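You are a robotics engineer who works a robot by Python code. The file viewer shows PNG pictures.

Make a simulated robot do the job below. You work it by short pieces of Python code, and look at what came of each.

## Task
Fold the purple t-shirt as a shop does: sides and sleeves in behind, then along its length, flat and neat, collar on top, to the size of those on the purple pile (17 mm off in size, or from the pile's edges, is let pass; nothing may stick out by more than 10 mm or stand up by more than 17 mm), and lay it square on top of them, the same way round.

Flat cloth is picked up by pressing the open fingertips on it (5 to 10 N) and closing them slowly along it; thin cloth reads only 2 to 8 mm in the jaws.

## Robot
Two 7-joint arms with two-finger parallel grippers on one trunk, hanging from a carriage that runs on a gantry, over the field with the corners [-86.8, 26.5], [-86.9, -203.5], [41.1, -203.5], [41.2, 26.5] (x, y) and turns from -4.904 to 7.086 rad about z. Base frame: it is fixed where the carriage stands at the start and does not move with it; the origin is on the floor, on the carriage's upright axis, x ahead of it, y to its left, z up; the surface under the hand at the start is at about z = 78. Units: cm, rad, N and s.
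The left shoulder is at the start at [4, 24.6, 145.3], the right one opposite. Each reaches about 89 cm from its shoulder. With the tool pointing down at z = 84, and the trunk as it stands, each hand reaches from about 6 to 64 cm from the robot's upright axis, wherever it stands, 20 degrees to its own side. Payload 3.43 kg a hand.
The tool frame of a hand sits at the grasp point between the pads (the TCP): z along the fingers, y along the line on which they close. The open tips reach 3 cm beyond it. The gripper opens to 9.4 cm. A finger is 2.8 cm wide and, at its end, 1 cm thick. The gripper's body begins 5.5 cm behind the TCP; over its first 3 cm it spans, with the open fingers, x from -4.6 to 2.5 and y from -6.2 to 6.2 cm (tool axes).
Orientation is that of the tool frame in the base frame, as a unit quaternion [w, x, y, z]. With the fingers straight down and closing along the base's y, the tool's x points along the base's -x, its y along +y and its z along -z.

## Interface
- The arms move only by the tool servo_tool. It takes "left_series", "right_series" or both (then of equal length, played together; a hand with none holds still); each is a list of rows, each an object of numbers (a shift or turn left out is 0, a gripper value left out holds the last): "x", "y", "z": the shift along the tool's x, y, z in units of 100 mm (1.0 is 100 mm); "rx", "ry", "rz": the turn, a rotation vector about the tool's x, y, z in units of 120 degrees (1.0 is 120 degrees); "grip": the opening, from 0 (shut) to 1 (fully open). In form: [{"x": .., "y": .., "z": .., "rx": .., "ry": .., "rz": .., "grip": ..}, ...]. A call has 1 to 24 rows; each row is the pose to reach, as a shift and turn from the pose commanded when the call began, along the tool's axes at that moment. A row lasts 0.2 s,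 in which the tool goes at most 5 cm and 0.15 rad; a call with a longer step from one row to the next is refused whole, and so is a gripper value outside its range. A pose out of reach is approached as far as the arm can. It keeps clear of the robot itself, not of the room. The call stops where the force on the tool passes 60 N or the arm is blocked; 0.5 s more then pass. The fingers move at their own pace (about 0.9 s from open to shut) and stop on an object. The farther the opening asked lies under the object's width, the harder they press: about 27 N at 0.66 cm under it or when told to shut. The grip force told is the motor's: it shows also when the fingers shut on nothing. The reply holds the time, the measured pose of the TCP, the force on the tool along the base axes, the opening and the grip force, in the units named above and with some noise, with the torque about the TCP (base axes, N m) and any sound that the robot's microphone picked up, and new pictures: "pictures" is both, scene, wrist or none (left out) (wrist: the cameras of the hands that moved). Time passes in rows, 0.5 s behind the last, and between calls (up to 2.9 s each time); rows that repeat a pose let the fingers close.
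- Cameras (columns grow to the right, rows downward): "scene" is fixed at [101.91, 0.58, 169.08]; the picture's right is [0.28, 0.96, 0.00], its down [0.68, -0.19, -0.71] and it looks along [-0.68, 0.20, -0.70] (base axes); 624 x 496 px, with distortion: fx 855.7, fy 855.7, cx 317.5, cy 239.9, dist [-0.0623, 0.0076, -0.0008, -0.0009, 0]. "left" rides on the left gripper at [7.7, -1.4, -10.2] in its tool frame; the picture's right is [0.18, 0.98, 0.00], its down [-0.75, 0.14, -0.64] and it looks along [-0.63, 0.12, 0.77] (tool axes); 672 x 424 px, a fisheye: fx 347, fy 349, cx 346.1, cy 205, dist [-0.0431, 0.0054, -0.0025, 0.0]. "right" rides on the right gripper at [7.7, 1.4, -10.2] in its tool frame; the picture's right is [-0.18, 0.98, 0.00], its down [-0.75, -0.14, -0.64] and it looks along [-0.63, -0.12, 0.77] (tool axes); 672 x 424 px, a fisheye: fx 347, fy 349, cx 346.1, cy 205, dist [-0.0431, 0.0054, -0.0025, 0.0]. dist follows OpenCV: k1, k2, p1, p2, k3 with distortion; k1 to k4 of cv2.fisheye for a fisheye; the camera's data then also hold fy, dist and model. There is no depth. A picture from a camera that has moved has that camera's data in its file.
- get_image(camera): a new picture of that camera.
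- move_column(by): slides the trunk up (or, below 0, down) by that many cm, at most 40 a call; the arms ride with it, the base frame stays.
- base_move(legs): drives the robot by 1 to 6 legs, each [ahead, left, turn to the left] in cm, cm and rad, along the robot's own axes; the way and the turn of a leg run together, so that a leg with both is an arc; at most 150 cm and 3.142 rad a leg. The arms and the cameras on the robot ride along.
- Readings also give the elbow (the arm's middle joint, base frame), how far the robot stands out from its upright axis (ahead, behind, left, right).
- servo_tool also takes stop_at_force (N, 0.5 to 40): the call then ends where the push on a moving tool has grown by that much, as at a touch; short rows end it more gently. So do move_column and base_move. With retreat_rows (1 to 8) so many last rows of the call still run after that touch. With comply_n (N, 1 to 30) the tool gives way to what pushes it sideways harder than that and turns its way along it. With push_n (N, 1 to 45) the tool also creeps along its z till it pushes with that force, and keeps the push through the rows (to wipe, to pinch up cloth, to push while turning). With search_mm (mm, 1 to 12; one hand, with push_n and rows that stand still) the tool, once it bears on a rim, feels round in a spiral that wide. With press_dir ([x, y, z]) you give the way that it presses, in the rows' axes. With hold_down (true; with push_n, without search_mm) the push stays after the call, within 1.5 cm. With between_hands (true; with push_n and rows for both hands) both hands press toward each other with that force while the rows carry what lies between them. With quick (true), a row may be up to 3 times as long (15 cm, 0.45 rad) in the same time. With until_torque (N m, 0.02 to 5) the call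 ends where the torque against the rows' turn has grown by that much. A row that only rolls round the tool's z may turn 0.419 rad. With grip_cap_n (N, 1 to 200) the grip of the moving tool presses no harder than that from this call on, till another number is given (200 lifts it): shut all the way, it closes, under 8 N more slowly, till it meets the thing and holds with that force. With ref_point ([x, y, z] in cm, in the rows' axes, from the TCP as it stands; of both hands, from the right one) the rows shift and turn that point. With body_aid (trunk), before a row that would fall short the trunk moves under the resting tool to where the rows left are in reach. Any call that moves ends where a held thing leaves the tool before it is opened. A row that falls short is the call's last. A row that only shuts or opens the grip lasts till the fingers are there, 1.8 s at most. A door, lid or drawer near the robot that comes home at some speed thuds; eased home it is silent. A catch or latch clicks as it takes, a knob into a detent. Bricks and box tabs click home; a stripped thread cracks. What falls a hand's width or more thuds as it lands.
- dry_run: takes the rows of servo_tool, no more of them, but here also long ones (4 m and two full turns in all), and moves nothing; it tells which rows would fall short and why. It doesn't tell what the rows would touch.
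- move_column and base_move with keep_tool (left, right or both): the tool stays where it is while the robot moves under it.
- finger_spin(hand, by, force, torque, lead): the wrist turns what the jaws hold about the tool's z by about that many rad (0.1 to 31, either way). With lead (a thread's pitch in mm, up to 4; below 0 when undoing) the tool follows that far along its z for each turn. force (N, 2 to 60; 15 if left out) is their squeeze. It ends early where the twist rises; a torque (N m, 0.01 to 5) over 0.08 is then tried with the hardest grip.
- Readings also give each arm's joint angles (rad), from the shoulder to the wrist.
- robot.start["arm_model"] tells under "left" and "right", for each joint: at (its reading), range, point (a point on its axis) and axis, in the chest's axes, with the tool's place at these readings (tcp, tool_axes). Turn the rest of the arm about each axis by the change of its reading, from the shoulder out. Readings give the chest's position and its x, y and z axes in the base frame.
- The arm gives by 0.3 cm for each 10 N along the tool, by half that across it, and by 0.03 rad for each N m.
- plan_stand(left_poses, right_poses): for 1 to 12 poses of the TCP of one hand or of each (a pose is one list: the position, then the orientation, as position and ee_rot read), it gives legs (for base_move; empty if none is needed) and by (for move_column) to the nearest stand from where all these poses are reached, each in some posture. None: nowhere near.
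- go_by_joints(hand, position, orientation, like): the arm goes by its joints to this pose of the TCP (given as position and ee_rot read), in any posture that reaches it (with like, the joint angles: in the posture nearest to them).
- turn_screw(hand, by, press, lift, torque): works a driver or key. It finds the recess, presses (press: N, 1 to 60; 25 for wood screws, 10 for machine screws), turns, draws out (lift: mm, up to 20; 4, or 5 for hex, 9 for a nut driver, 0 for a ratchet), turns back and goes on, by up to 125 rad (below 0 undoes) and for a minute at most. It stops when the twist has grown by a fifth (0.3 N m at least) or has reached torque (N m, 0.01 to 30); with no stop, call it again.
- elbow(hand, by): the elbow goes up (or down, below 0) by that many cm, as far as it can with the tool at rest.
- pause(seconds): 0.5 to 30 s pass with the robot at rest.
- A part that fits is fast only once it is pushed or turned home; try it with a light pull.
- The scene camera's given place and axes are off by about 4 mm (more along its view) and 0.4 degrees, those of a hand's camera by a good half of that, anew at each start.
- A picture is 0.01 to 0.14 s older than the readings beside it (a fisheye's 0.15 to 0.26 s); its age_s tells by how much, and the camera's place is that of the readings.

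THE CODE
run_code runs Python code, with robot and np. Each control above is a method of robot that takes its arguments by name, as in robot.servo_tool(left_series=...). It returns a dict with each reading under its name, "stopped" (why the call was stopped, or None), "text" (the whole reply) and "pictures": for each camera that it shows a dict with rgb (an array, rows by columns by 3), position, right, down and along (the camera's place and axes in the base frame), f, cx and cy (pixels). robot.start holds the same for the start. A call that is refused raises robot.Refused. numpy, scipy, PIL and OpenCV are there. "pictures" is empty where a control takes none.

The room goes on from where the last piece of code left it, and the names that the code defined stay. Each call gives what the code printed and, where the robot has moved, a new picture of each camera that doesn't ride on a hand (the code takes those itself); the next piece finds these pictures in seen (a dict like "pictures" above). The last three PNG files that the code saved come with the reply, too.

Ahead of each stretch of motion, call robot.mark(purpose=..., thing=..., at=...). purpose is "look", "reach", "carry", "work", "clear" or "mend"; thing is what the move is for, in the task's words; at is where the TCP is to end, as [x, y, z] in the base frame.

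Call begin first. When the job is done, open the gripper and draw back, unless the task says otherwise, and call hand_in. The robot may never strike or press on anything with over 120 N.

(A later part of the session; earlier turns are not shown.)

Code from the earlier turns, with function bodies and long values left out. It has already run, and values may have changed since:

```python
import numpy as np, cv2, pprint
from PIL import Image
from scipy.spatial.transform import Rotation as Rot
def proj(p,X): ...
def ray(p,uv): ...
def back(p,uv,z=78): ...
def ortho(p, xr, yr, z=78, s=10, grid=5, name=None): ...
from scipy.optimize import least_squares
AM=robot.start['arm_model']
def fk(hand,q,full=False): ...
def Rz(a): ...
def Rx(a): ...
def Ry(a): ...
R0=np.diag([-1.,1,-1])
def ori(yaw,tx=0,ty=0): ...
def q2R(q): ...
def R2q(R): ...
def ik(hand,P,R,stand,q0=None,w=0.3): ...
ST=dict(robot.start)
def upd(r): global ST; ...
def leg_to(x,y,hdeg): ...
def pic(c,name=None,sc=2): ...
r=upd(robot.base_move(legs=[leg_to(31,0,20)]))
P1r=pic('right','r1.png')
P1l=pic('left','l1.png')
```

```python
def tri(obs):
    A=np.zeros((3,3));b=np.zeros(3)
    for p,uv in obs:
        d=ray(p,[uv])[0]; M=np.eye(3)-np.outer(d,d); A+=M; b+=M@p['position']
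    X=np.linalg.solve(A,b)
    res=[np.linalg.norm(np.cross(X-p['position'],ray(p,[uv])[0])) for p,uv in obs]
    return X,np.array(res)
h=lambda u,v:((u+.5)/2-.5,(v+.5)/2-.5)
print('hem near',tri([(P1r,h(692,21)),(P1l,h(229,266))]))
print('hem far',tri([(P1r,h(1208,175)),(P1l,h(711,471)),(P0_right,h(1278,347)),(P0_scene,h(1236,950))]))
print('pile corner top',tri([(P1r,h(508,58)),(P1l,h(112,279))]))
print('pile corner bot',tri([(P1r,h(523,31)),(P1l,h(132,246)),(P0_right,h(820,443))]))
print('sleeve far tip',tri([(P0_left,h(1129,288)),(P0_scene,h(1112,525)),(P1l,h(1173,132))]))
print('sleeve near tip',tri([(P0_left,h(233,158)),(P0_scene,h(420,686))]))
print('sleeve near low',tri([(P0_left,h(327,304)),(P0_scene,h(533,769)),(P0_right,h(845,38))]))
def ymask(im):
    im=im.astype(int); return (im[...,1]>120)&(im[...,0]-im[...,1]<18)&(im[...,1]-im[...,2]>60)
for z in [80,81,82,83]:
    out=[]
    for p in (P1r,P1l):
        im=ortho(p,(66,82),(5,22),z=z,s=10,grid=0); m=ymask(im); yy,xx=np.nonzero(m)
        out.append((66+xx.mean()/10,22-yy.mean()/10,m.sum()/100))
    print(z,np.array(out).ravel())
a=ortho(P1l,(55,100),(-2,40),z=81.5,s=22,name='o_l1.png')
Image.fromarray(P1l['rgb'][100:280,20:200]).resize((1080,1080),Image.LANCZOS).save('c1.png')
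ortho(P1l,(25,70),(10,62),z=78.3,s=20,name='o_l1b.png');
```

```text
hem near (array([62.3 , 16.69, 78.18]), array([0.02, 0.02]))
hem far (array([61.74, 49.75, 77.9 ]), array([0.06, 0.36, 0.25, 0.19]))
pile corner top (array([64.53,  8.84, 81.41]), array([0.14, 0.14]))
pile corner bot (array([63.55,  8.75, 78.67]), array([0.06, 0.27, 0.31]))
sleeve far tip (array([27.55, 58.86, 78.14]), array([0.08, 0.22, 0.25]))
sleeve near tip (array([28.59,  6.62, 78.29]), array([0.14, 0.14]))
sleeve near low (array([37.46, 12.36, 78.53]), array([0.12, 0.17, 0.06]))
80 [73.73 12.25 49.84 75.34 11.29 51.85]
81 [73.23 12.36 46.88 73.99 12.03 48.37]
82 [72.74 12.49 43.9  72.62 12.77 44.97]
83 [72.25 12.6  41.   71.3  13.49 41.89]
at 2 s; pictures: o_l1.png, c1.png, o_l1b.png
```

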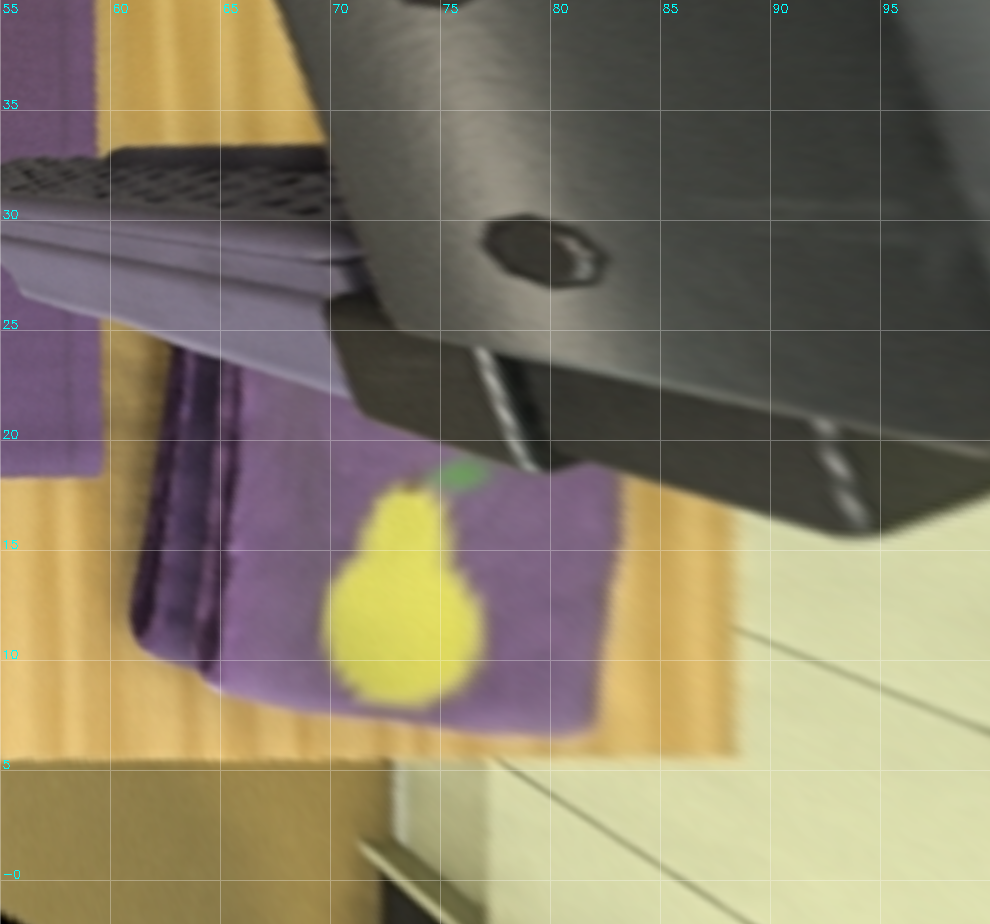

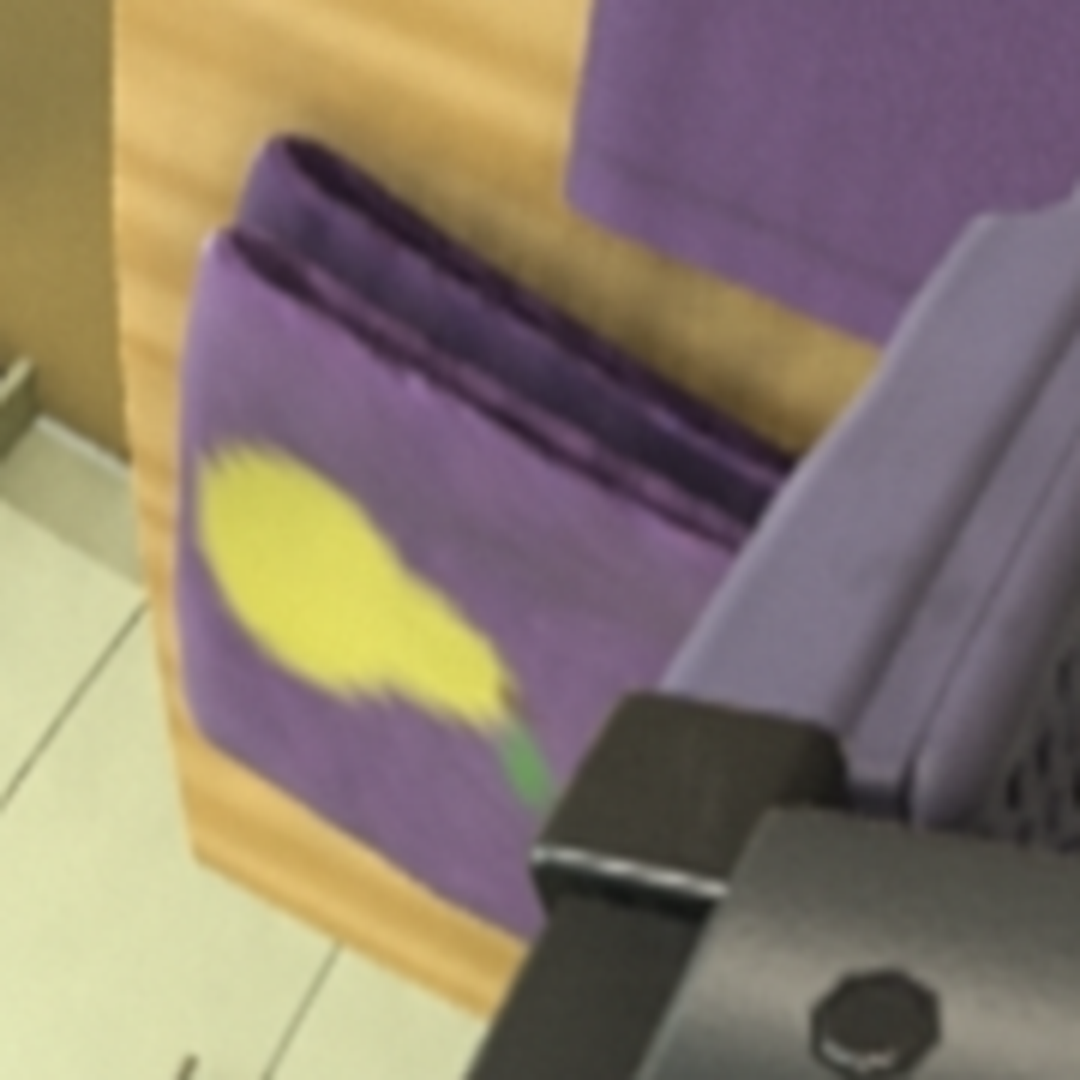

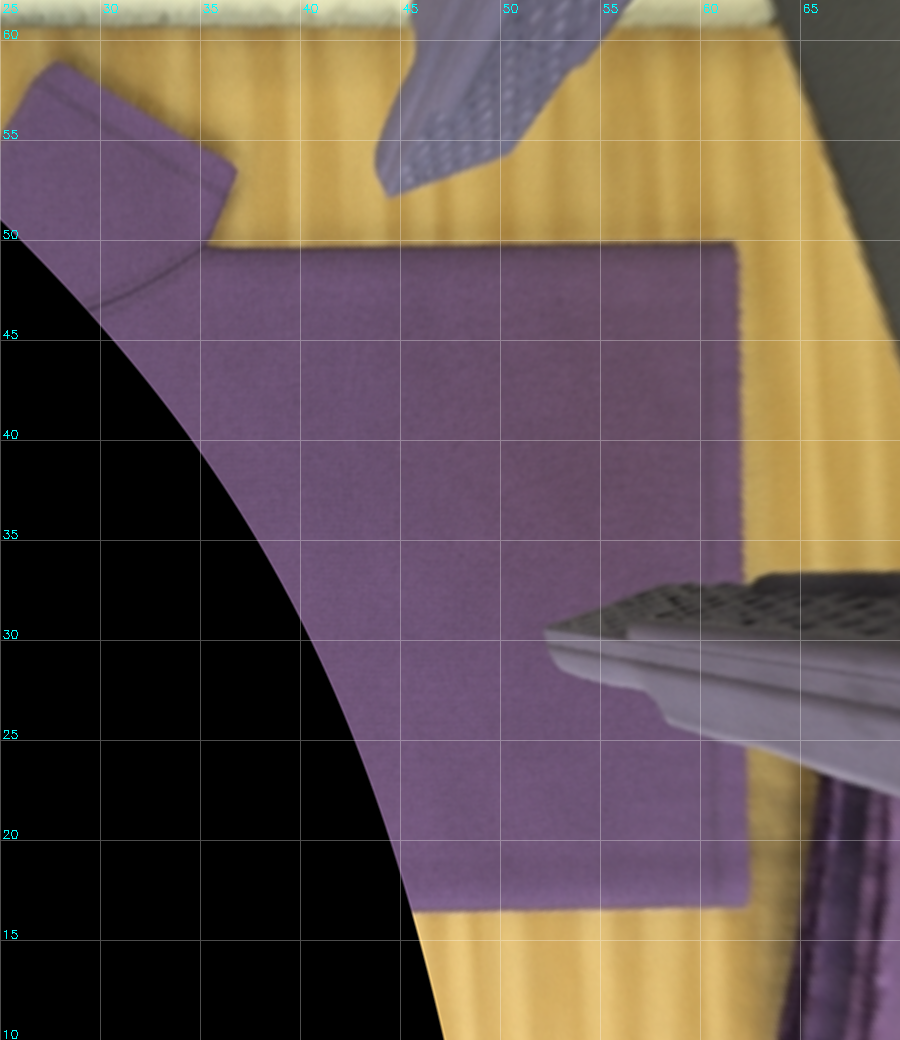

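```python
Image.fromarray(P0_scene['rgb'][230:400,195:420]).resize((1350,1020),Image.BICUBIC).save('c1.png')
ims=[pic('right')['rgb'].astype(float) for i in range(6)]
P1ra=dict(P1r); P1ra['rgb']=np.clip(np.mean(ims,0)*1.35,0,255).astype(np.uint8)
ortho(P1ra,(60,88),(3,32),z=81.5,s=36,grid=2,name='o_r1.png');
ortho(P0_scene,(12,66),(3,62),z=78.3,s=18,grid=5,name='o_s.png');
```

```text
at 2 s; pictures: c1.png, o_r1.png, o_s.png
```

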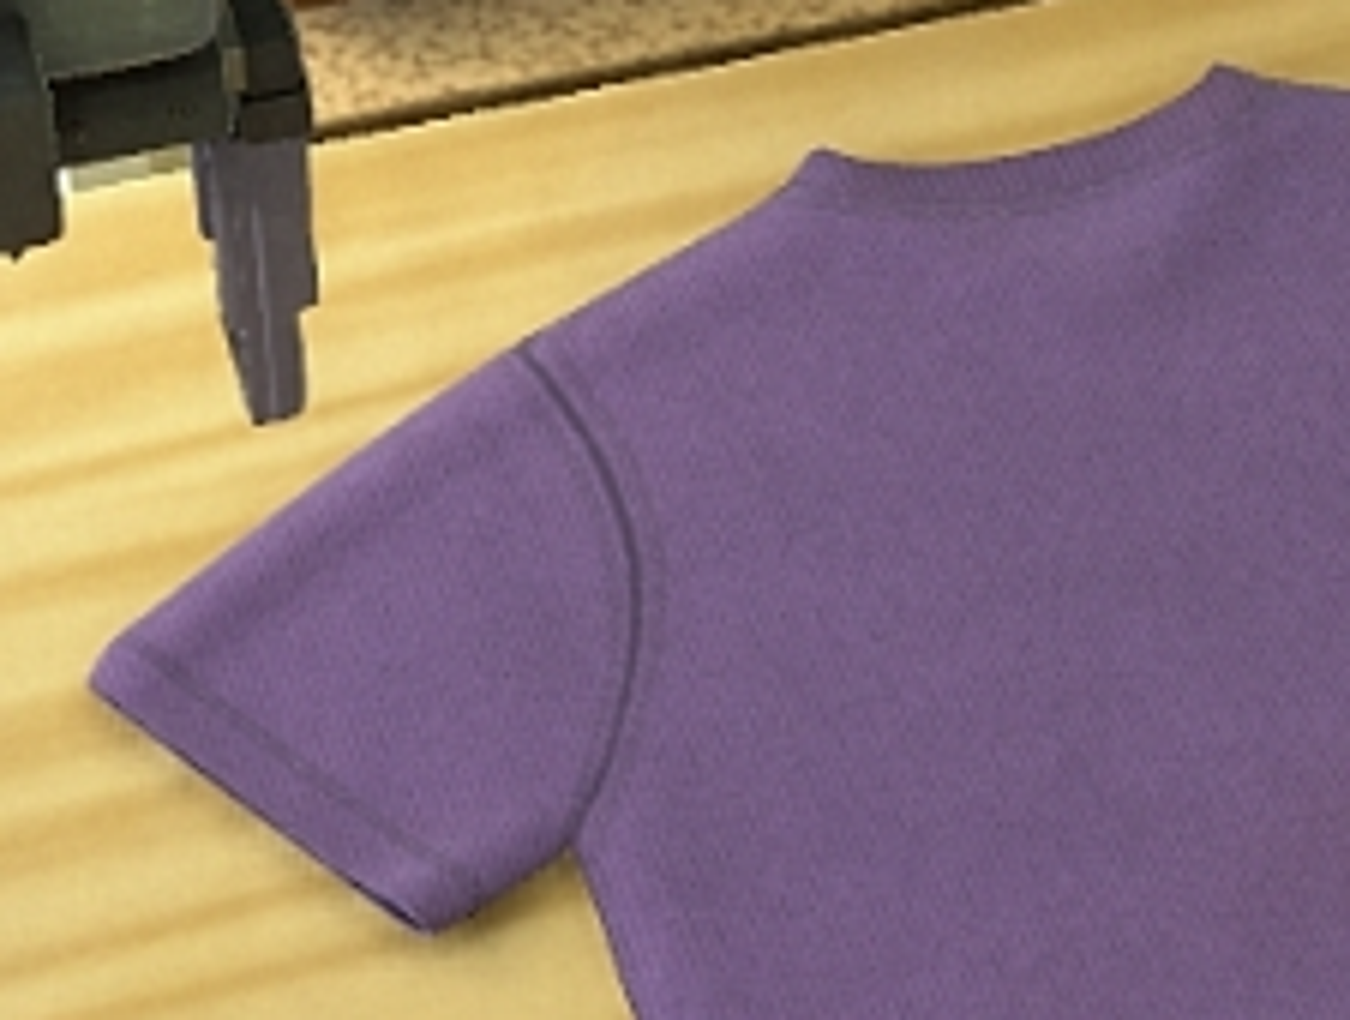

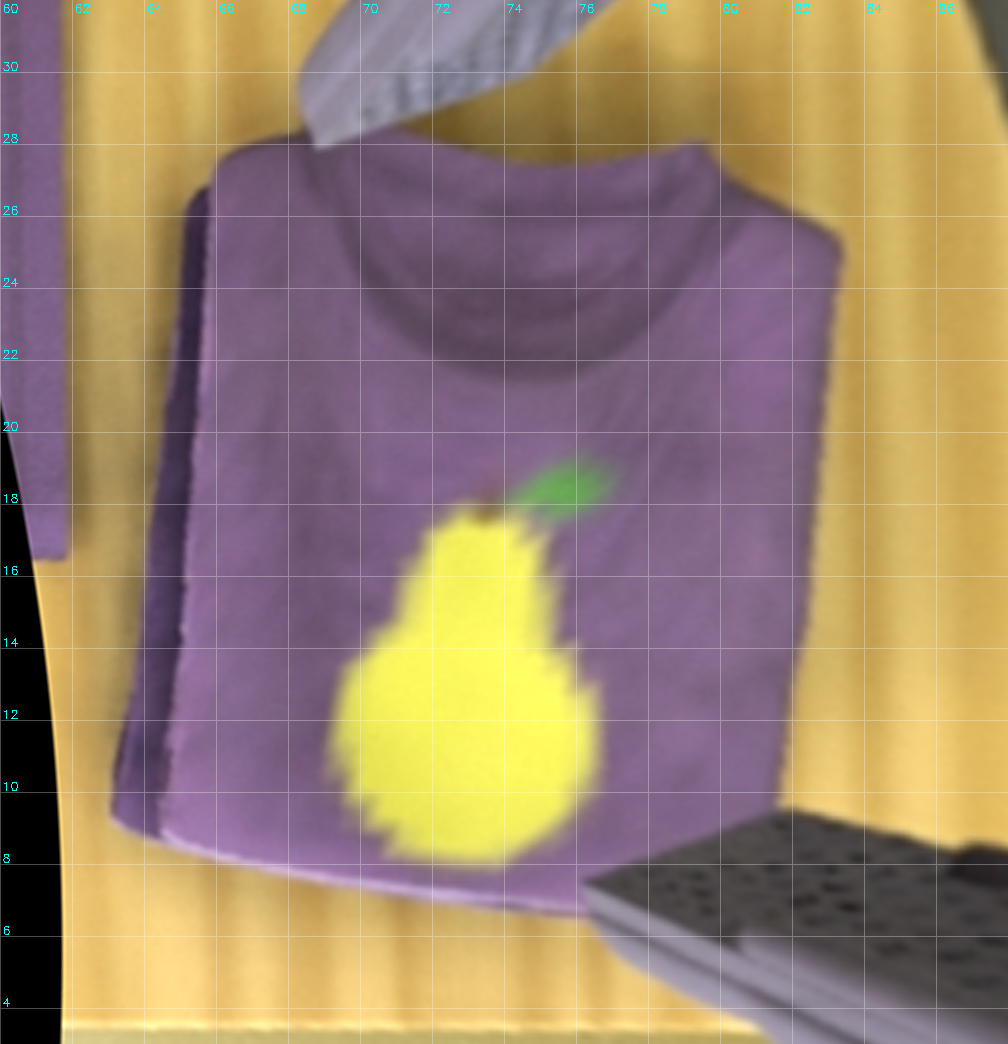

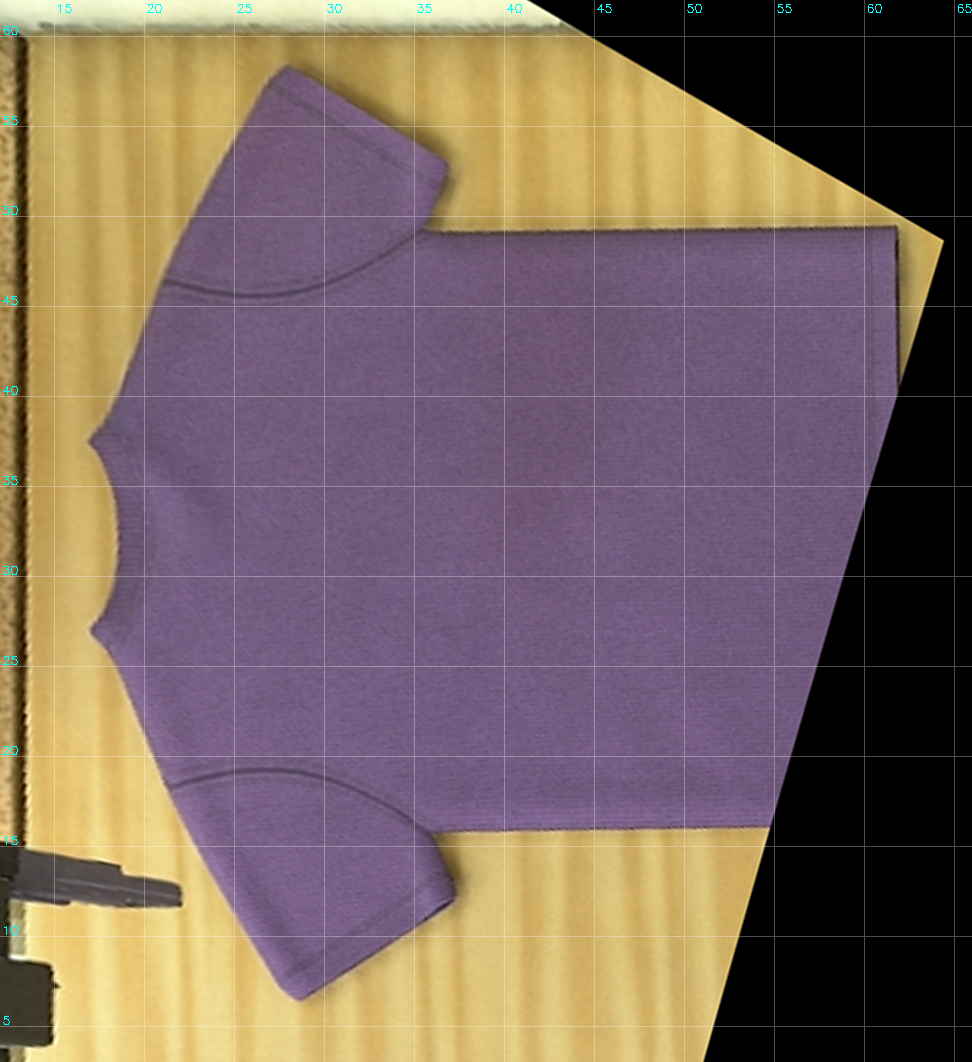

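```python
def tcp(F,R): return np.array(F,float)-3*R[:,2]
def chain(hand,poses,stand,q0=None):
    out=[];q=q0
    lo,hi=np.array(AM[hand]['range']).T
    for F,R in poses:
        q,e,a,pts=ik(hand,tcp(F,R),R,stand,q)
        out.append((e,a,np.min(np.minimum(q-lo,hi-q)),q,pts))
    return out
L1=[((29,9,78.3),ori(0)),((27.5,6,79),ori(0)),((27.5,20,90),ori(0,-20)),((27.5,33,79.5),ori(0,-45)),((27.5,39,83),ori(0,-45))]
R1=[((60.3,19,78.3),ori(180)),((58.8,16,79),ori(180)),((58.8,20,83),ori(180,-20)),((58.8,25,79.5),ori(180,-45)),((58.8,32,83),ori(180,-45))]
L2=[((26.5,52,78.3),ori(0)),((26.5,38,90),ori(0,20)),((26.5,25,79.5),ori(0,45)),((26.5,19,83),ori(0,45))]
R2=[((58.5,44,78.3),ori(180)),((58.5,38,83),ori(180,20)),((58.5,33,79.5),ori(180,45)),((58.5,27,83),ori(180,45))]
for st in [(41,0,90,145),(41,5,90,145),(41,10,90,145),(41,5,90,141),(41,10,90,141),(41,14,90,143)]:
    print(st)
    for n,hd,ps in [('L1','left',L1),('R1','right',R1),('L2','left',L2),('R2','right',R2)]:
        o=chain(hd,ps,st); print('  ',n,[(round(e,1),round(m,2)) for e,a,m,q,p in o])
```

```text
(41, 0, 90, 145)
   L1 [(np.float64(0.0), np.float64(0.61)), (np.float64(0.0), np.float64(0.56)), (np.float64(0.0), np.float64(0.06)), (np.float64(0.0), np.float64(0.15)), (np.float64(0.0), np.float64(0.17))]
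   R1 [(np.float64(0.0), np.float64(0.71)), (np.float64(0.0), np.float64(0.65)), (np.float64(0.0), np.float64(0.23)), (np.float64(0.0), np.float64(0.02)), (np.float64(1.2), np.float64(0.02))]
   L2 [(np.float64(0.0), np.float64(0.36)), (np.float64(0.0), np.float64(0.56)), (np.float64(0.0), np.float64(0.63)), (np.float64(0.0), np.float64(0.48))]
   R2 [(np.float64(0.0), np.float64(0.59)), (np.float64(0.0), np.float64(0.77)), (np.float64(0.0), np.float64(0.72)), (np.float64(0.0), np.float64(0.55))]
(41, 5, 90, 145)
   L1 [(np.float64(0.0), np.float64(0.52)), (np.float64(0.0), np.float64(0.45)), (np.float64(0.0), np.float64(0.11)), (np.float64(0.0), np.float64(0.07)), (np.float64(0.0), np.float64(0.02))]
   R1 [(np.float64(0.0), np.float64(0.64)), (np.float64(0.0), np.float64(0.59)), (np.float64(0.0), np.float64(0.02)), (np.float64(0.0), np.float64(0.02)), (np.float64(0.0), np.float64(0.02))]
   L2 [(np.float64(0.0), np.float64(0.39)), (np.float64(0.0), np.float64(0.47)), (np.float64(0.0), np.float64(0.59)), (np.float64(0.0), np.float64(0.47))]
   R2 [(np.float64(0.0), np.float64(0.53)), (np.float64(0.0), np.float64(0.66)), (np.float64(0.0), np.float64(0.59)), (np.float64(0.0), np.float64(0.42))]
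(41, 10, 90, 145)
   L1 [(np.float64(0.0), np.float64(0.38)), (np.float64(0.0), np.float64(0.31)), (np.float64(0.0), np.float64(0.18)), (np.float64(0.0), np.float64(0.04)), (np.float64(1.5), np.float64(0.02))]
   R1 [(np.float64(0.0), np.float64(0.6)), (np.float64(0.0), np.float64(0.57)), (np.float64(0.0), np.float64(0.12)), (np.float64(0.0), np.float64(0.02)), (np.float64(0.0), np.float64(0.02))]
   L2 [(np.float64(0.0), np.float64(0.43)), (np.float64(0.0), np.float64(0.39)), (np.float64(0.0), np.float64(0.38)), (np.float64(0.0), np.float64(0.26))]
   R2 [(np.float64(0.0), np.float64(0.51)), (np.float64(0.0), np.float64(0.58)), (np.float64(0.0), np.float64(0.45)), (np.float64(0.0), np.float64(0.29))]
(41, 5, 90, 141)
   L1 [(np.float64(0.0), np.float64(0.52)), (np.float64(0.0), np.float64(0.49)), (np.float64(0.0), np.float64(0.02)), (np.float64(2.1), np.float64(0.02)), (np.float64(3.5), np.float64(0.02))]
   R1 [(np.float64(0.0), np.float64(0.51)), (np.float64(0.0), np.float64(0.46)), (np.float64(0.0), np.float64(0.02)), (np.float64(0.0), np.float64(0.02)), (np.float64(0.0), np.float64(0.02))]
   L2 [(np.float64(0.0), np.float64(0.39)), (np.float64(0.0), np.float64(0.35)), (np.float64(0.0), np.float64(0.54)), (np.float64(0.0), np.float64(0.4))]
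   R2 [(np.float64(0.0), np.float64(0.4)), (np.float64(0.0), np.float64(0.54)), (np.float64(0.0), np.float64(0.61)), (np.float64(0.0), np.float64(0.46))]
(41, 10, 90, 141)
   L1 [(np.float64(0.0), np.float64(0.32)), (np.float64(0.0), np.float64(0.25)), (np.float64(0.0), np.float64(0.08)), (np.float64(2.4), np.float64(0.02)), (np.float64(4.8), np.float64(0.02))]
   R1 [(np.float64(0.0), np.float64(0.46)), (np.float64(0.0), np.float64(0.43)), (np.float64(0.0), np.float64(0.02)), (np.float64(0.0), np.float64(0.02)), (np.float64(0.0), np.float64(0.02))]
   L2 [(np.float64(0.0), np.float64(0.42)), (np.float64(0.0), np.float64(0.27)), (np.float64(0.0), np.float64(0.34)), (np.float64(0.0), np.float64(0.22))]
   R2 [(np.float64(0.0), np.float64(0.39)), (np.float64(0.0), np.float64(0.45)), (np.float64(0.0), np.float64(0.46)), (np.float64(0.0), np.float64(0.3))]
(41, 14, 90, 143)
   L1 [(np.float64(0.0), np.float64(0.24)), (np.float64(0.0), np.float64(0.18)), (np.float64(0.0), np.float64(0.21)), (np.float64(0.9), np.float64(0.02)), (np.float64(3.5), np.float64(0.02))]
   R1 [(np.float64(0.0), np.float64(0.51)), (np.float64(0.0), np.float64(0.5)), (np.float64(0.0), np.float64(0.2)), (np.float64(0.0), np.float64(0.02)), (np.float64(0.0), np.float64(0.02))]
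   L2 [(np.float64(0.0), np.float64(0.45)), (np.float64(0.0), np.float64(0.28)), (np.float64(0.0), np.float64(0.05)), (np.float64(0.0), np.float64(0.02))]
   R2 [(np.float64(0.0), np.float64(0.42)), (np.float64(0.0), np.float64(0.47)), (np.float64(0.0), np.float64(0.32)), (np.float64(0.0), np.float64(0.16))]
at 2 s; pictures: none, as the robot has not moved
```

```python
import time
def rotm(a,t):
    K=np.array([[0,-a[2],a[1]],[a[2],0,-a[0]],[-a[1],a[0],0]]); return np.eye(3)+np.sin(t)*K+(1-np.cos(t))*K@K
MM={h_:dict(ax=np.array(AM[h_]['axis'])/np.linalg.norm(AM[h_]['axis'],axis=1)[:,None],pt=np.array(AM[h_]['point']),at=np.array(AM[h_]['at']),rg=np.array(AM[h_]['range']),tcp=np.array(AM[h_]['tcp']),A=np.array(AM[h_]['tool_axes']).T) for h_ in AM}
def fkj(hand,q):
    m=MM[hand]; R=np.eye(3); t=np.zeros(3); pts=np.zeros((7,3)); ax=np.zeros((7,3))
    for i in range(7):
        p=m['pt'][i]; pts[i]=R@p+t; ax[i]=R@m['ax'][i]
        Ri=rotm(m['ax'][i],q[i]-m['at'][i]); t=t+R@(p-Ri@p); R=R@Ri
    P=R@m['tcp']+t
    return P,R@m['A'],pts,np.vstack([np.cross(ax,P-pts).T,ax.T*30])
def ik(hand,P,R,stand,q0=None,it=40):
    x,y,h,zc=stand; Rc=Rz(h); Pc=Rc.T@(np.array(P)-[x,y,zc]); Rr=Rc.T@R
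    m=MM[hand]; lo,hi=m['rg'].T; q=np.array(m['at'] if q0 is None else q0,float)
    for k in range(it):
        p,A,pts,J=fkj(hand,q); E=Rr@A.T
        e=np.r_[Pc-p,30*Rot.from_matrix(E).as_rotvec()]
        g=(np.maximum(0,.5-(q-lo))-np.maximum(0,.5-(hi-q)))*0.5
        Jp=J.T@np.linalg.inv(J@J.T+np.eye(6)*1.0)
        dq=Jp@e+(g-Jp@(J@g))*(k<it-6)
        n=np.abs(dq).max(); 
        if n>0.3: dq*=0.3/n
        q=np.clip(q+dq,lo,hi)
    p,A,pts,J=fkj(hand,q)
    return q,np.linalg.norm(p-Pc),np.degrees(np.linalg.norm(Rot.from_matrix(A@Rr.T).as_rotvec())),pts@Rc.T+[x,y,zc]
def score(chs,st):
    s=[]
    for hd,ps in chs:
        o=chain(hd,ps,st); s.append(min(m-e-a*.1 for e,a,m,q,p in o))
    return s
t0=time.time(); res=[]
for hdg in [45,60,75,90]:
  for x in [25,33,41]:
    for y in [-4,2,8,14]:
        st=(x,y,hdg,146); s=score([('left',L1),('right',R1),('left',L2),('right',R2)],st); res.append((min(s),st,np.array(s)))
res.sort(key=lambda r:-r[0])
for r_ in res[:14]: print(r_[1],r_[2])
print(time.time()-t0)
```

```text
(25, 2, 75, 146) [0.13 0.12 0.19 0.56]
(41, 14, 45, 146) [0.28 0.08 0.15 0.29]
(33, 2, 75, 146) [0.06 0.07 0.27 0.5 ]
(25, 14, 90, 146) [0.05 0.18 0.08 0.11]
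(33, 14, 90, 146) [0.01 0.34 0.02 0.48]
(25, 8, 60, 146) [0.01 0.13 0.06 0.48]
(25, 14, 60, 146) [0.02 0.01 0.02 0.56]
(33, 8, 90, 146) [0.08 0.29 0.01 0.49]
(41, 2, 75, 146) [-0.02  0.09  0.39  0.44]
(25, 8, 75, 146) [ 0.09 -0.04  0.11  0.47]
(25, 14, 45, 146) [-0.03  0.16 -0.23  0.4 ]
(33, 14, 45, 146) [-0.36  0.09  0.11  0.36]
(41, 2, 90, 146) [ 0.12 -0.4   0.42  0.49]
(33, 8, 75, 146) [-0.08 -0.52  0.05  0.56]
7.2792205810546875
at 2 s; pictures: none, as the robot has not moved
```

```python
from scipy.spatial.transform import Slerp
CMD={}
def meas(hd): return np.array(ST[hd+'_position'],float),q2R(ST[hd+'_ee_rot'])
def sync(*hs):
    for hd in (hs or ('left','right')): CMD[hd]=meas(hd)
def tip(hd):
    P,R=meas(hd); return P+3*R[:,2]
def mkrows(hd,poses):
    P0,Rr=CMD[hd]; rows=[]
    for P,R,g in poses:
        d=Rr.T@(np.array(P)-P0)/10; rv=Rot.from_matrix(Rr.T@R).as_rotvec()/np.radians(120)
        row=dict(x=float(d[0]),y=float(d[1]),z=float(d[2]),rx=float(rv[0]),ry=float(rv[1]),rz=float(rv[2]))
        if g is not None: row['grip']=float(np.clip(g/9.4,0,1))
        rows.append(row)
    return rows
def brief(r):
    print('t',r['t'],'stopped',r['stopped'])
    for hd in('left','right'):
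        print(' ',hd,'tip',tip(hd),'z-axis',meas(hd)[1][:,2],'F',r[hd+'_ft_force'],'w',r[hd+'_gripper_width'],'gf',r[hd+'_finger_force'],'q',r[hd+'_joint angles'])
    known=('left_','right_','t:','trunk','robot x','stands','chest')
    for l in r['text'].split('\n'):
        if not l.startswith(known): print('  >',l)
def play(left=None,right=None,**kw):
    n=len(left or right); i=0
    while i<n:
        k=min(24,n-i); a={}
        for hd,ps in(('left',left),('right',right)):
            if ps: a[hd+'_series']=mkrows(hd,ps[i:i+k])
        r=upd(robot.servo_tool(**a,**kw))
        for hd,ps in(('left',left),('right',right)):
            if ps:
                if r['stopped'] or 'push_n' in kw: sync(hd)
                else: CMD[hd]=(np.array(ps[i+k-1][0],float),ps[i+k-1][1])
        i+=k
        if r['stopped']: break
    brief(r); return r
def dry(left=None,right=None):
    a={}
    for hd,ps in(('left',left),('right',right)):
        if ps: a[hd+'_series']=mkrows(hd,ps)
    print(robot.dry_run(**a)['text'])
def ease(n): 
    t=np.arange(1,n+1)/n; return 0.5*t+0.5*(0.5-0.5*np.cos(np.pi*t))
def line(hd,F,R,n,g=None,start=None,lift=0,via=None):
    # fingertip path to F, orientation R
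    P0,Ra=start or CMD[hd]; F0=P0+3*Ra[:,2]; F=np.array(F,float)
    sl=Slerp([0,1],Rot.from_matrix([Ra,R])); out=[]
    for s in ease(n):
        s=min(s,1); Rs=sl(s).as_matrix()
        Fs=F0+(F-F0)*s if via is None else (1-s)**2*F0+2*s*(1-s)*np.array(via,float)+s*s*F
        Fs=Fs+[0,0,lift*4*s*(1-s)]
        out.append((tcp(Fs,Rs),Rs,g))
    return out
robot.mark(purpose='reach',thing='purple t-shirt, near sleeve and hem corner',at=[29,9.3,87])
r=upd(robot.base_move(legs=[leg_to(39,3,90)])); brief(r); print(r['robot x, y, heading'],r['chest position']); sync()
Lp=line('left',(29,9.3,84),ori(0),15,3.4); Rp=line('right',(60.3,18.7,84),ori(180),15,3.2)
dry(Lp+[(tcp(F,R),R,None) for F,R in L1],Rp+[(tcp(F,R),R,None) for F,R in R1])
```

```text
t 5.6 stopped None
  left tip [ 8.08 27.29 96.31] z-axis [ 0.  0. -1.] F [0.4, -0.4, -0.6] w 9.4 gf 0.0 q [-0.565, -0.012, 0.134, 2.307, 0.346, -1.754, -0.461]
  right tip [34.99 42.15 98.85] z-axis [ 0.  0. -1.] F [-1.6, -1.0, -1.1] w 9.4 gf 0.0 q [0.187, -0.113, -0.74, 1.665, 0.141, -1.881, 0.611]
[38.86, 2.68, 1.555] [39.03, 3.16, 145.31]
right hand would fall short: row 20 (row 20: joint 6 at its end (1 is at the shoulder); short by 4.1 cm and 0.017 rad; another posture of the arm reaches the last pose; with body_aid the robot looks for a place from which the rows are in reach)
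at 6 s; pictures: scene
```

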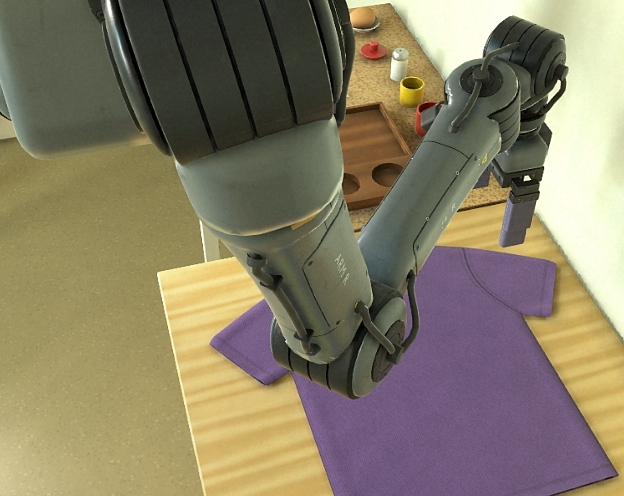

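```python
r=play(Lp,Rp)
P2l=pic('left','l.png'); P2r=pic('right','r.png')
a=ortho(P2l,(20,44),(0,22),z=78.3,s=28,grid=2,name='a.png'); b=ortho(P2r,(46,70),(8,30),z=78.3,s=28,grid=2,name='b.png')
def hcat(names,out):
    ims=[np.array(Image.open(n)) for n in names]; H=max(i.shape[0] for i in ims)
    Image.fromarray(np.hstack([np.pad(i,((0,H-i.shape[0]),(0,4),(0,0))) for i in ims])).save(out)
hcat(['a.png','b.png'],'ab.png')
import os
os.remove('a.png'); os.remove('b.png')
```

```text
t 9.1 stopped None
  left tip [29.04  9.35 83.98] z-axis [-0.  0. -1.] F [0.0, 0.0, -0.2] w 3.4 gf 0.1 q [-0.183, 0.679, -1.381, 2.035, 0.284, -1.332, -0.407]
  right tip [60.28 18.64 84.04] z-axis [ 0.  0. -1.] F [-1.4, 0.7, -0.2] w 3.22 gf 0.0 q [-0.667, 0.41, -0.258, 2.058, -0.497, -1.265, -0.648]
  > left joints allow a turn about the tool's z of: [4.887, -3.665]
  > right joints allow a turn about the tool's z of: [2.618, -4.189]
at 9 s; pictures: scene, l.png, r.png, ab.png
```

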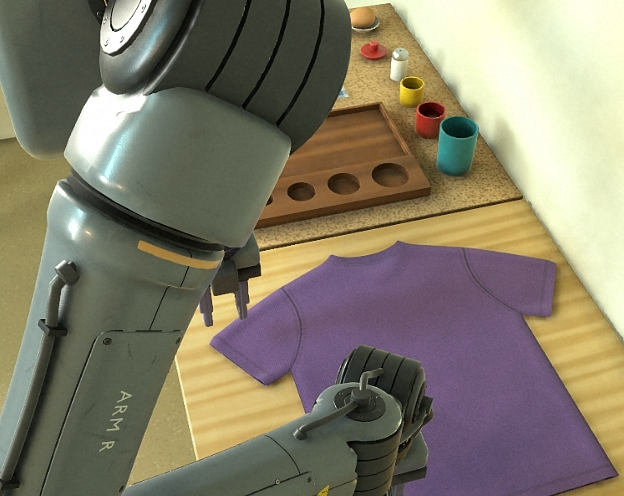

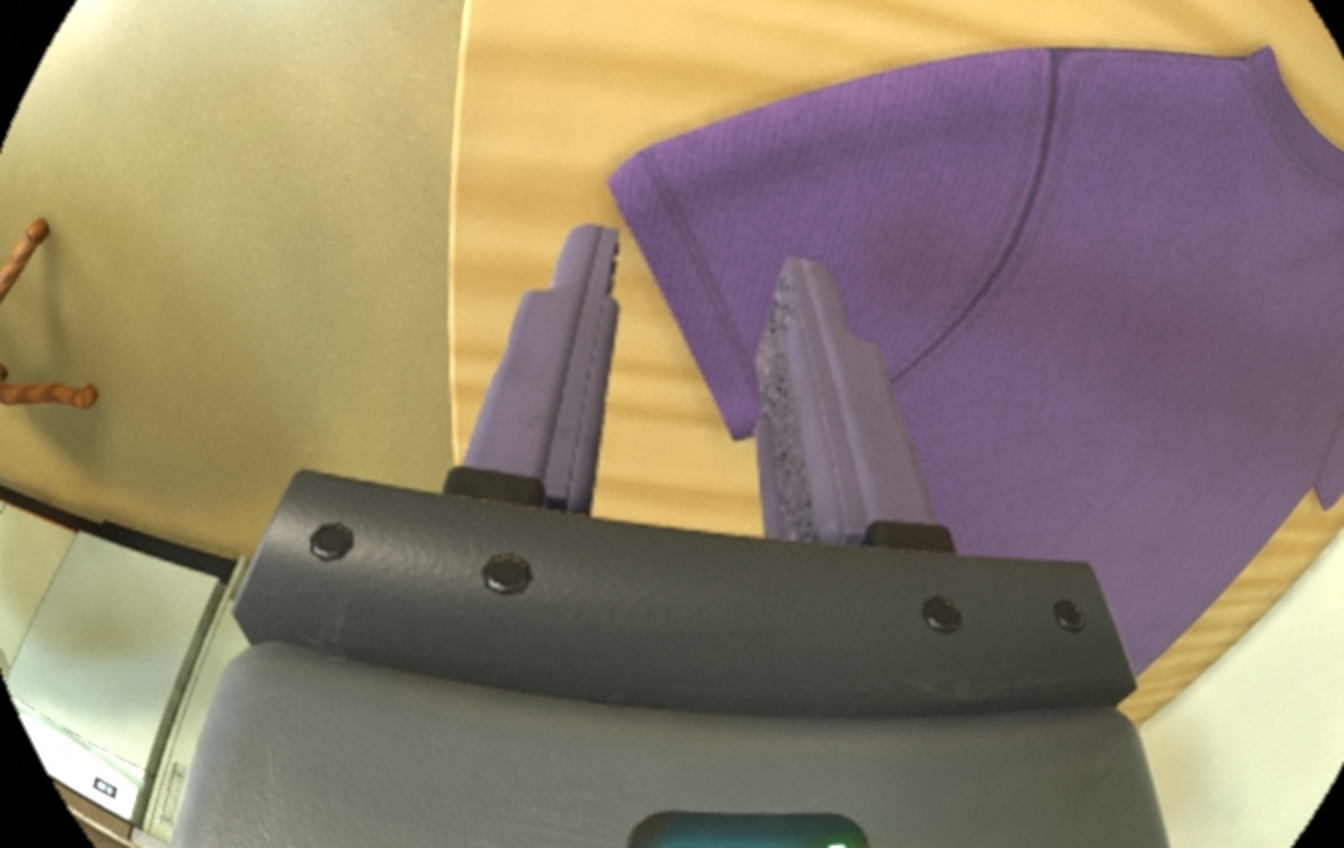

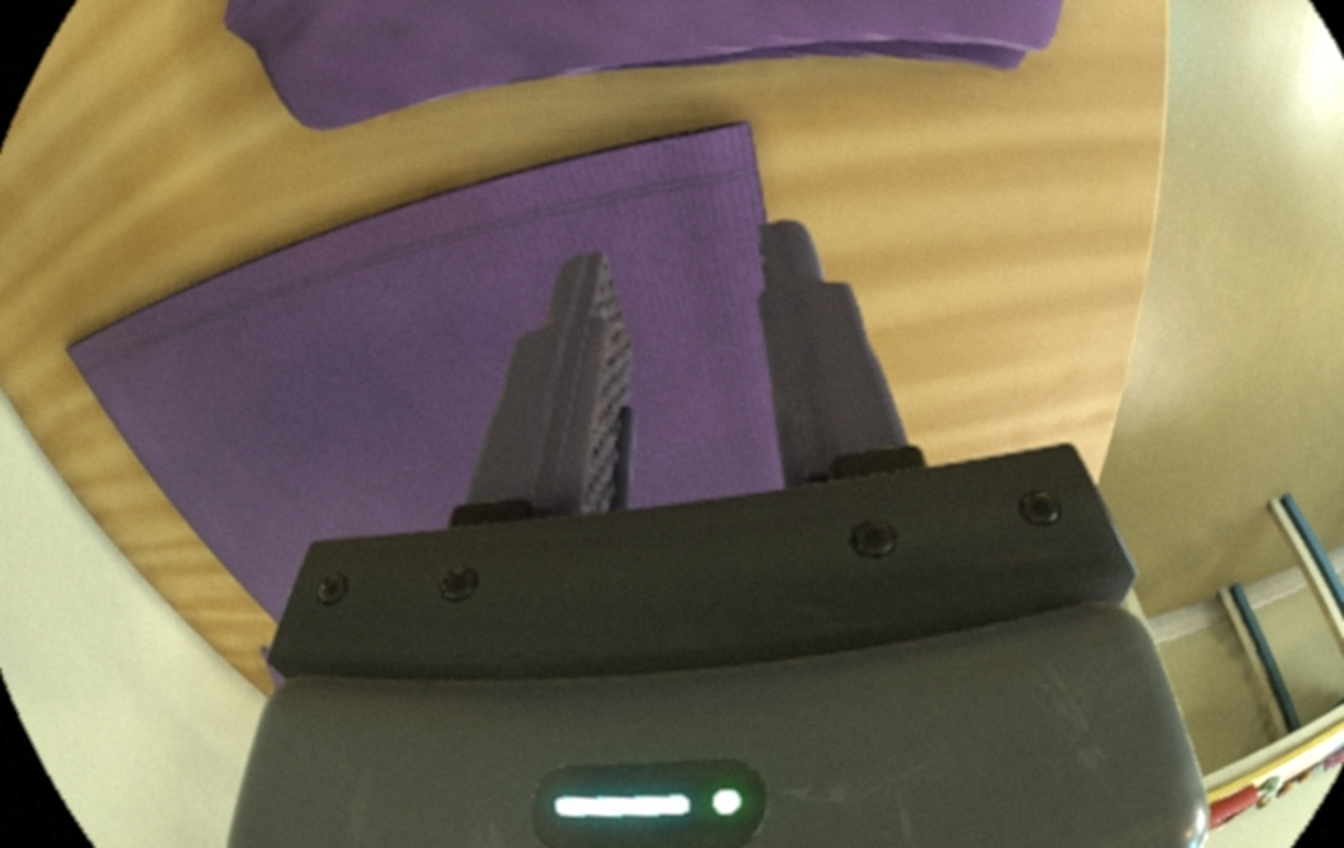

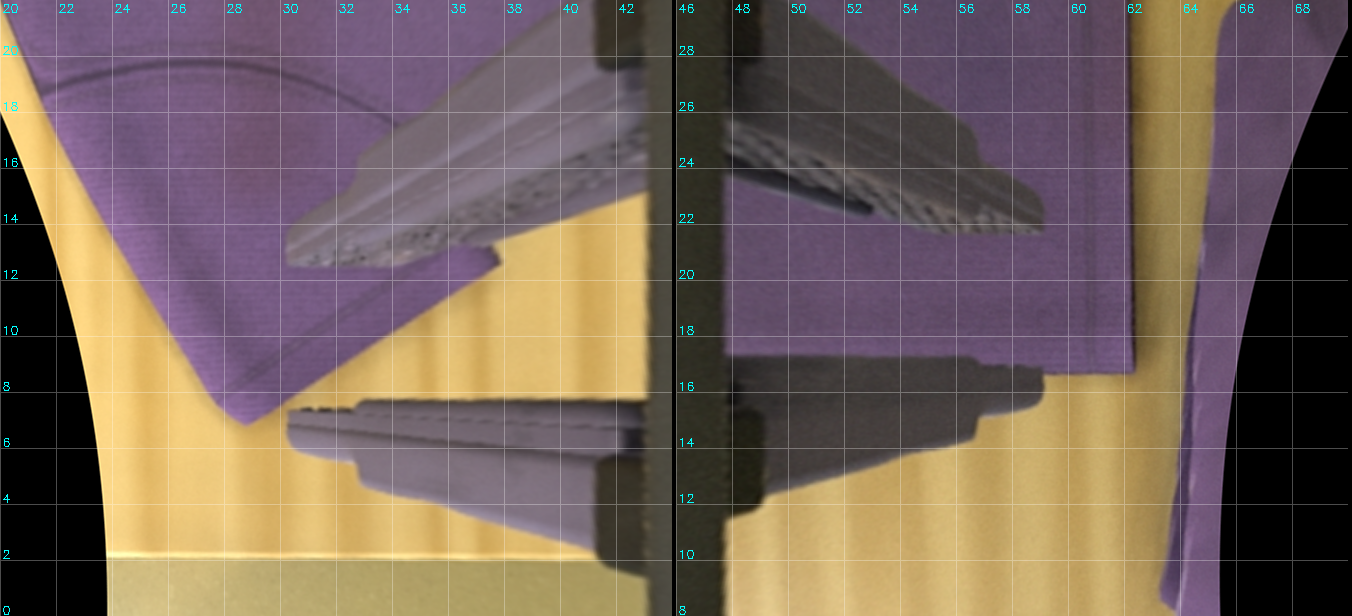

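```python
robot.mark(purpose='reach',thing='purple t-shirt, near sleeve and hem corner',at=[29.2,9.6,81.2])
r=play(line('left',(29.2,9.6,78.9),ori(0),4),line('right',(60.3,18.8,78.9),ori(180),4))
hold=lambda hd,n,g=None:[(CMD[hd][0],CMD[hd][1],g)]*n
r=play(hold('left',4),hold('right',4),push_n=7)
def both(name='lr.png',sc=1.5,crop=None):
    a=pic('left'); b=pic('right'); ims=[]
    for p in (a,b):
        im=p['rgb'] if crop is None else p['rgb'][crop[1]:crop[3],crop[0]:crop[2]]
        ims.append(np.array(Image.fromarray(im).resize((int(im.shape[1]*sc),int(im.shape[0]*sc)),Image.LANCZOS)))
    Image.fromarray(np.hstack(ims)).save(name); return a,b
_=both(sc=2.5,crop=(190,20,480,280))
```

```text
t 10.4 stopped None
  left tip [29.21  9.59 78.91] z-axis [-0.  0. -1.] F [0.4, 0.3, 0.9] w 3.4 gf 0.1 q [-0.237, 0.606, -1.279, 1.859, 0.199, -1.213, -0.407]
  right tip [60.33 18.8  78.9 ] z-axis [ 0.  0. -1.] F [0.0, -0.7, -1.0] w 3.22 gf 0.1 q [-0.565, 0.476, -0.405, 1.881, -0.354, -1.145, -0.658]
  > left joints allow a turn about the tool's z of: [4.712, -2.967]
  > right joints allow a turn about the tool's z of: [2.094, -4.014]
t 11.4 stopped None
  left tip [29.25  9.56 78.41] z-axis [-0.  0. -1.] F [0.2, -0.2, 1.7] w 3.4 gf 0.1 q [-0.239, 0.599, -1.274, 1.84, 0.192, -1.201, -0.405]
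  right tip [60.37 18.8  78.23] z-axis [ 0.    0.01 -1.  ] F [-0.7, -2.0, 8.2] w 3.21 gf 0.0 q [-0.553, 0.482, -0.426, 1.857, -0.332, -1.127, -0.663]
  > left joints allow a turn about the tool's z of: [4.712, -2.967]
  > right joints allow a turn about the tool's z of: [2.094, -4.014]
at 11 s; pictures: scene, lr.png
```

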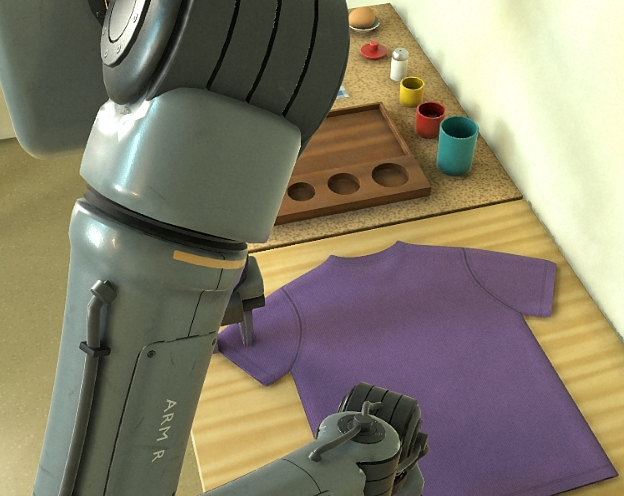

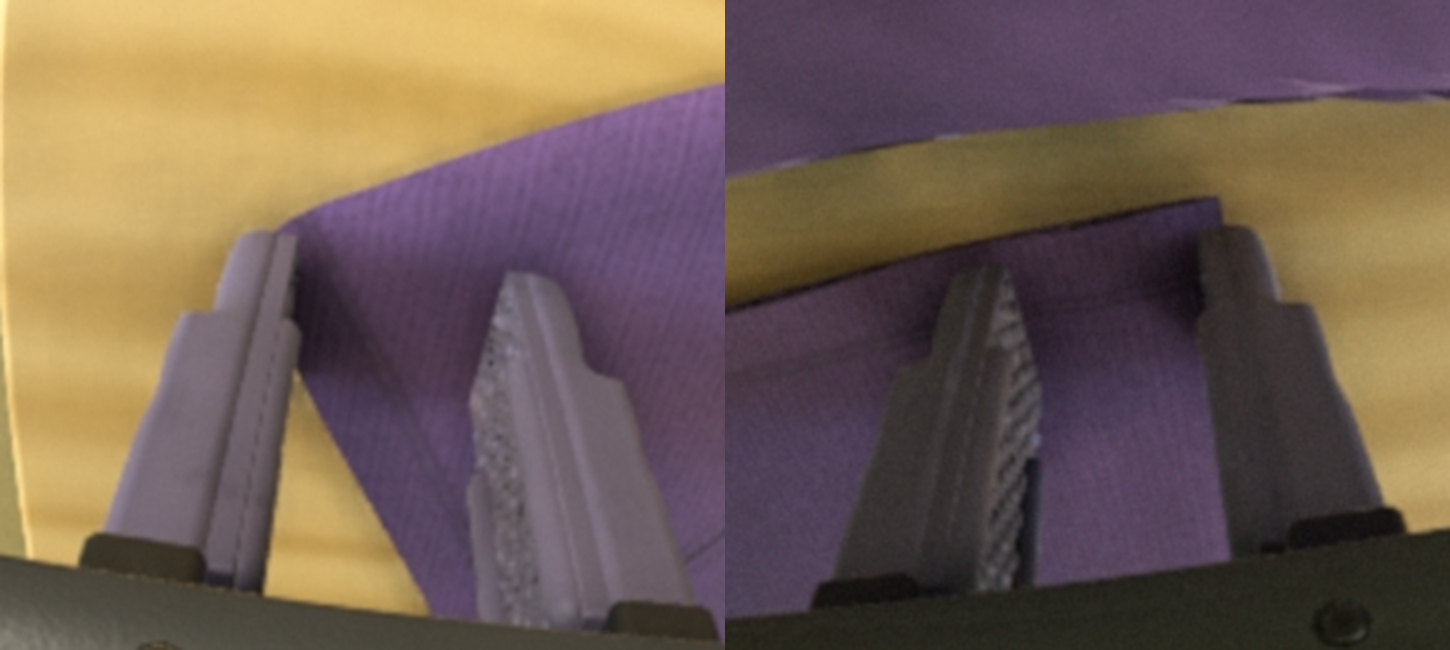

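```python
def pinch(hd,o,shift,pre=3,n=9,post=3):
    P,R=CMD[hd]; out=[(P,R,o)]*pre
    for i in range(1,n+post+1):
        g=max(0,o*(1-i/n)); s=np.clip((i-1)/(n-1),0,1)
        out.append((P+np.array(shift)*s,R,g))
    return out
robot.mark(purpose='work',thing='purple t-shirt, pinch near sleeve and hem corner',at=[29.2,10.7,81.2])
r=play(pinch('left',3.4,(0,1.1,0),pre=4),pinch('right',3.2,(0,1.1,0),pre=4),push_n=7)
_=both(sc=2.5,crop=(190,20,480,280))
```

```text
t 15.2 stopped None
  left tip [29.3  10.53 78.35] z-axis [ 0. -0. -1.] F [-0.8, -2.9, 7.2] w 0.3 gf 18.8 q [-0.257, 0.588, -1.211, 1.838, 0.131, -1.201, -0.405]
  right tip [60.3  19.82 78.25] z-axis [ 0.  0. -1.] F [-0.6, -3.3, 6.2] w 0.42 gf 24.3 q [-0.532, 0.461, -0.405, 1.845, -0.37, -1.143, -0.661]
  > left joints allow a turn about the tool's z of: [4.712, -2.793]
  > right joints allow a turn about the tool's z of: [2.094, -4.014]
at 15 s; pictures: scene, lr.png
```

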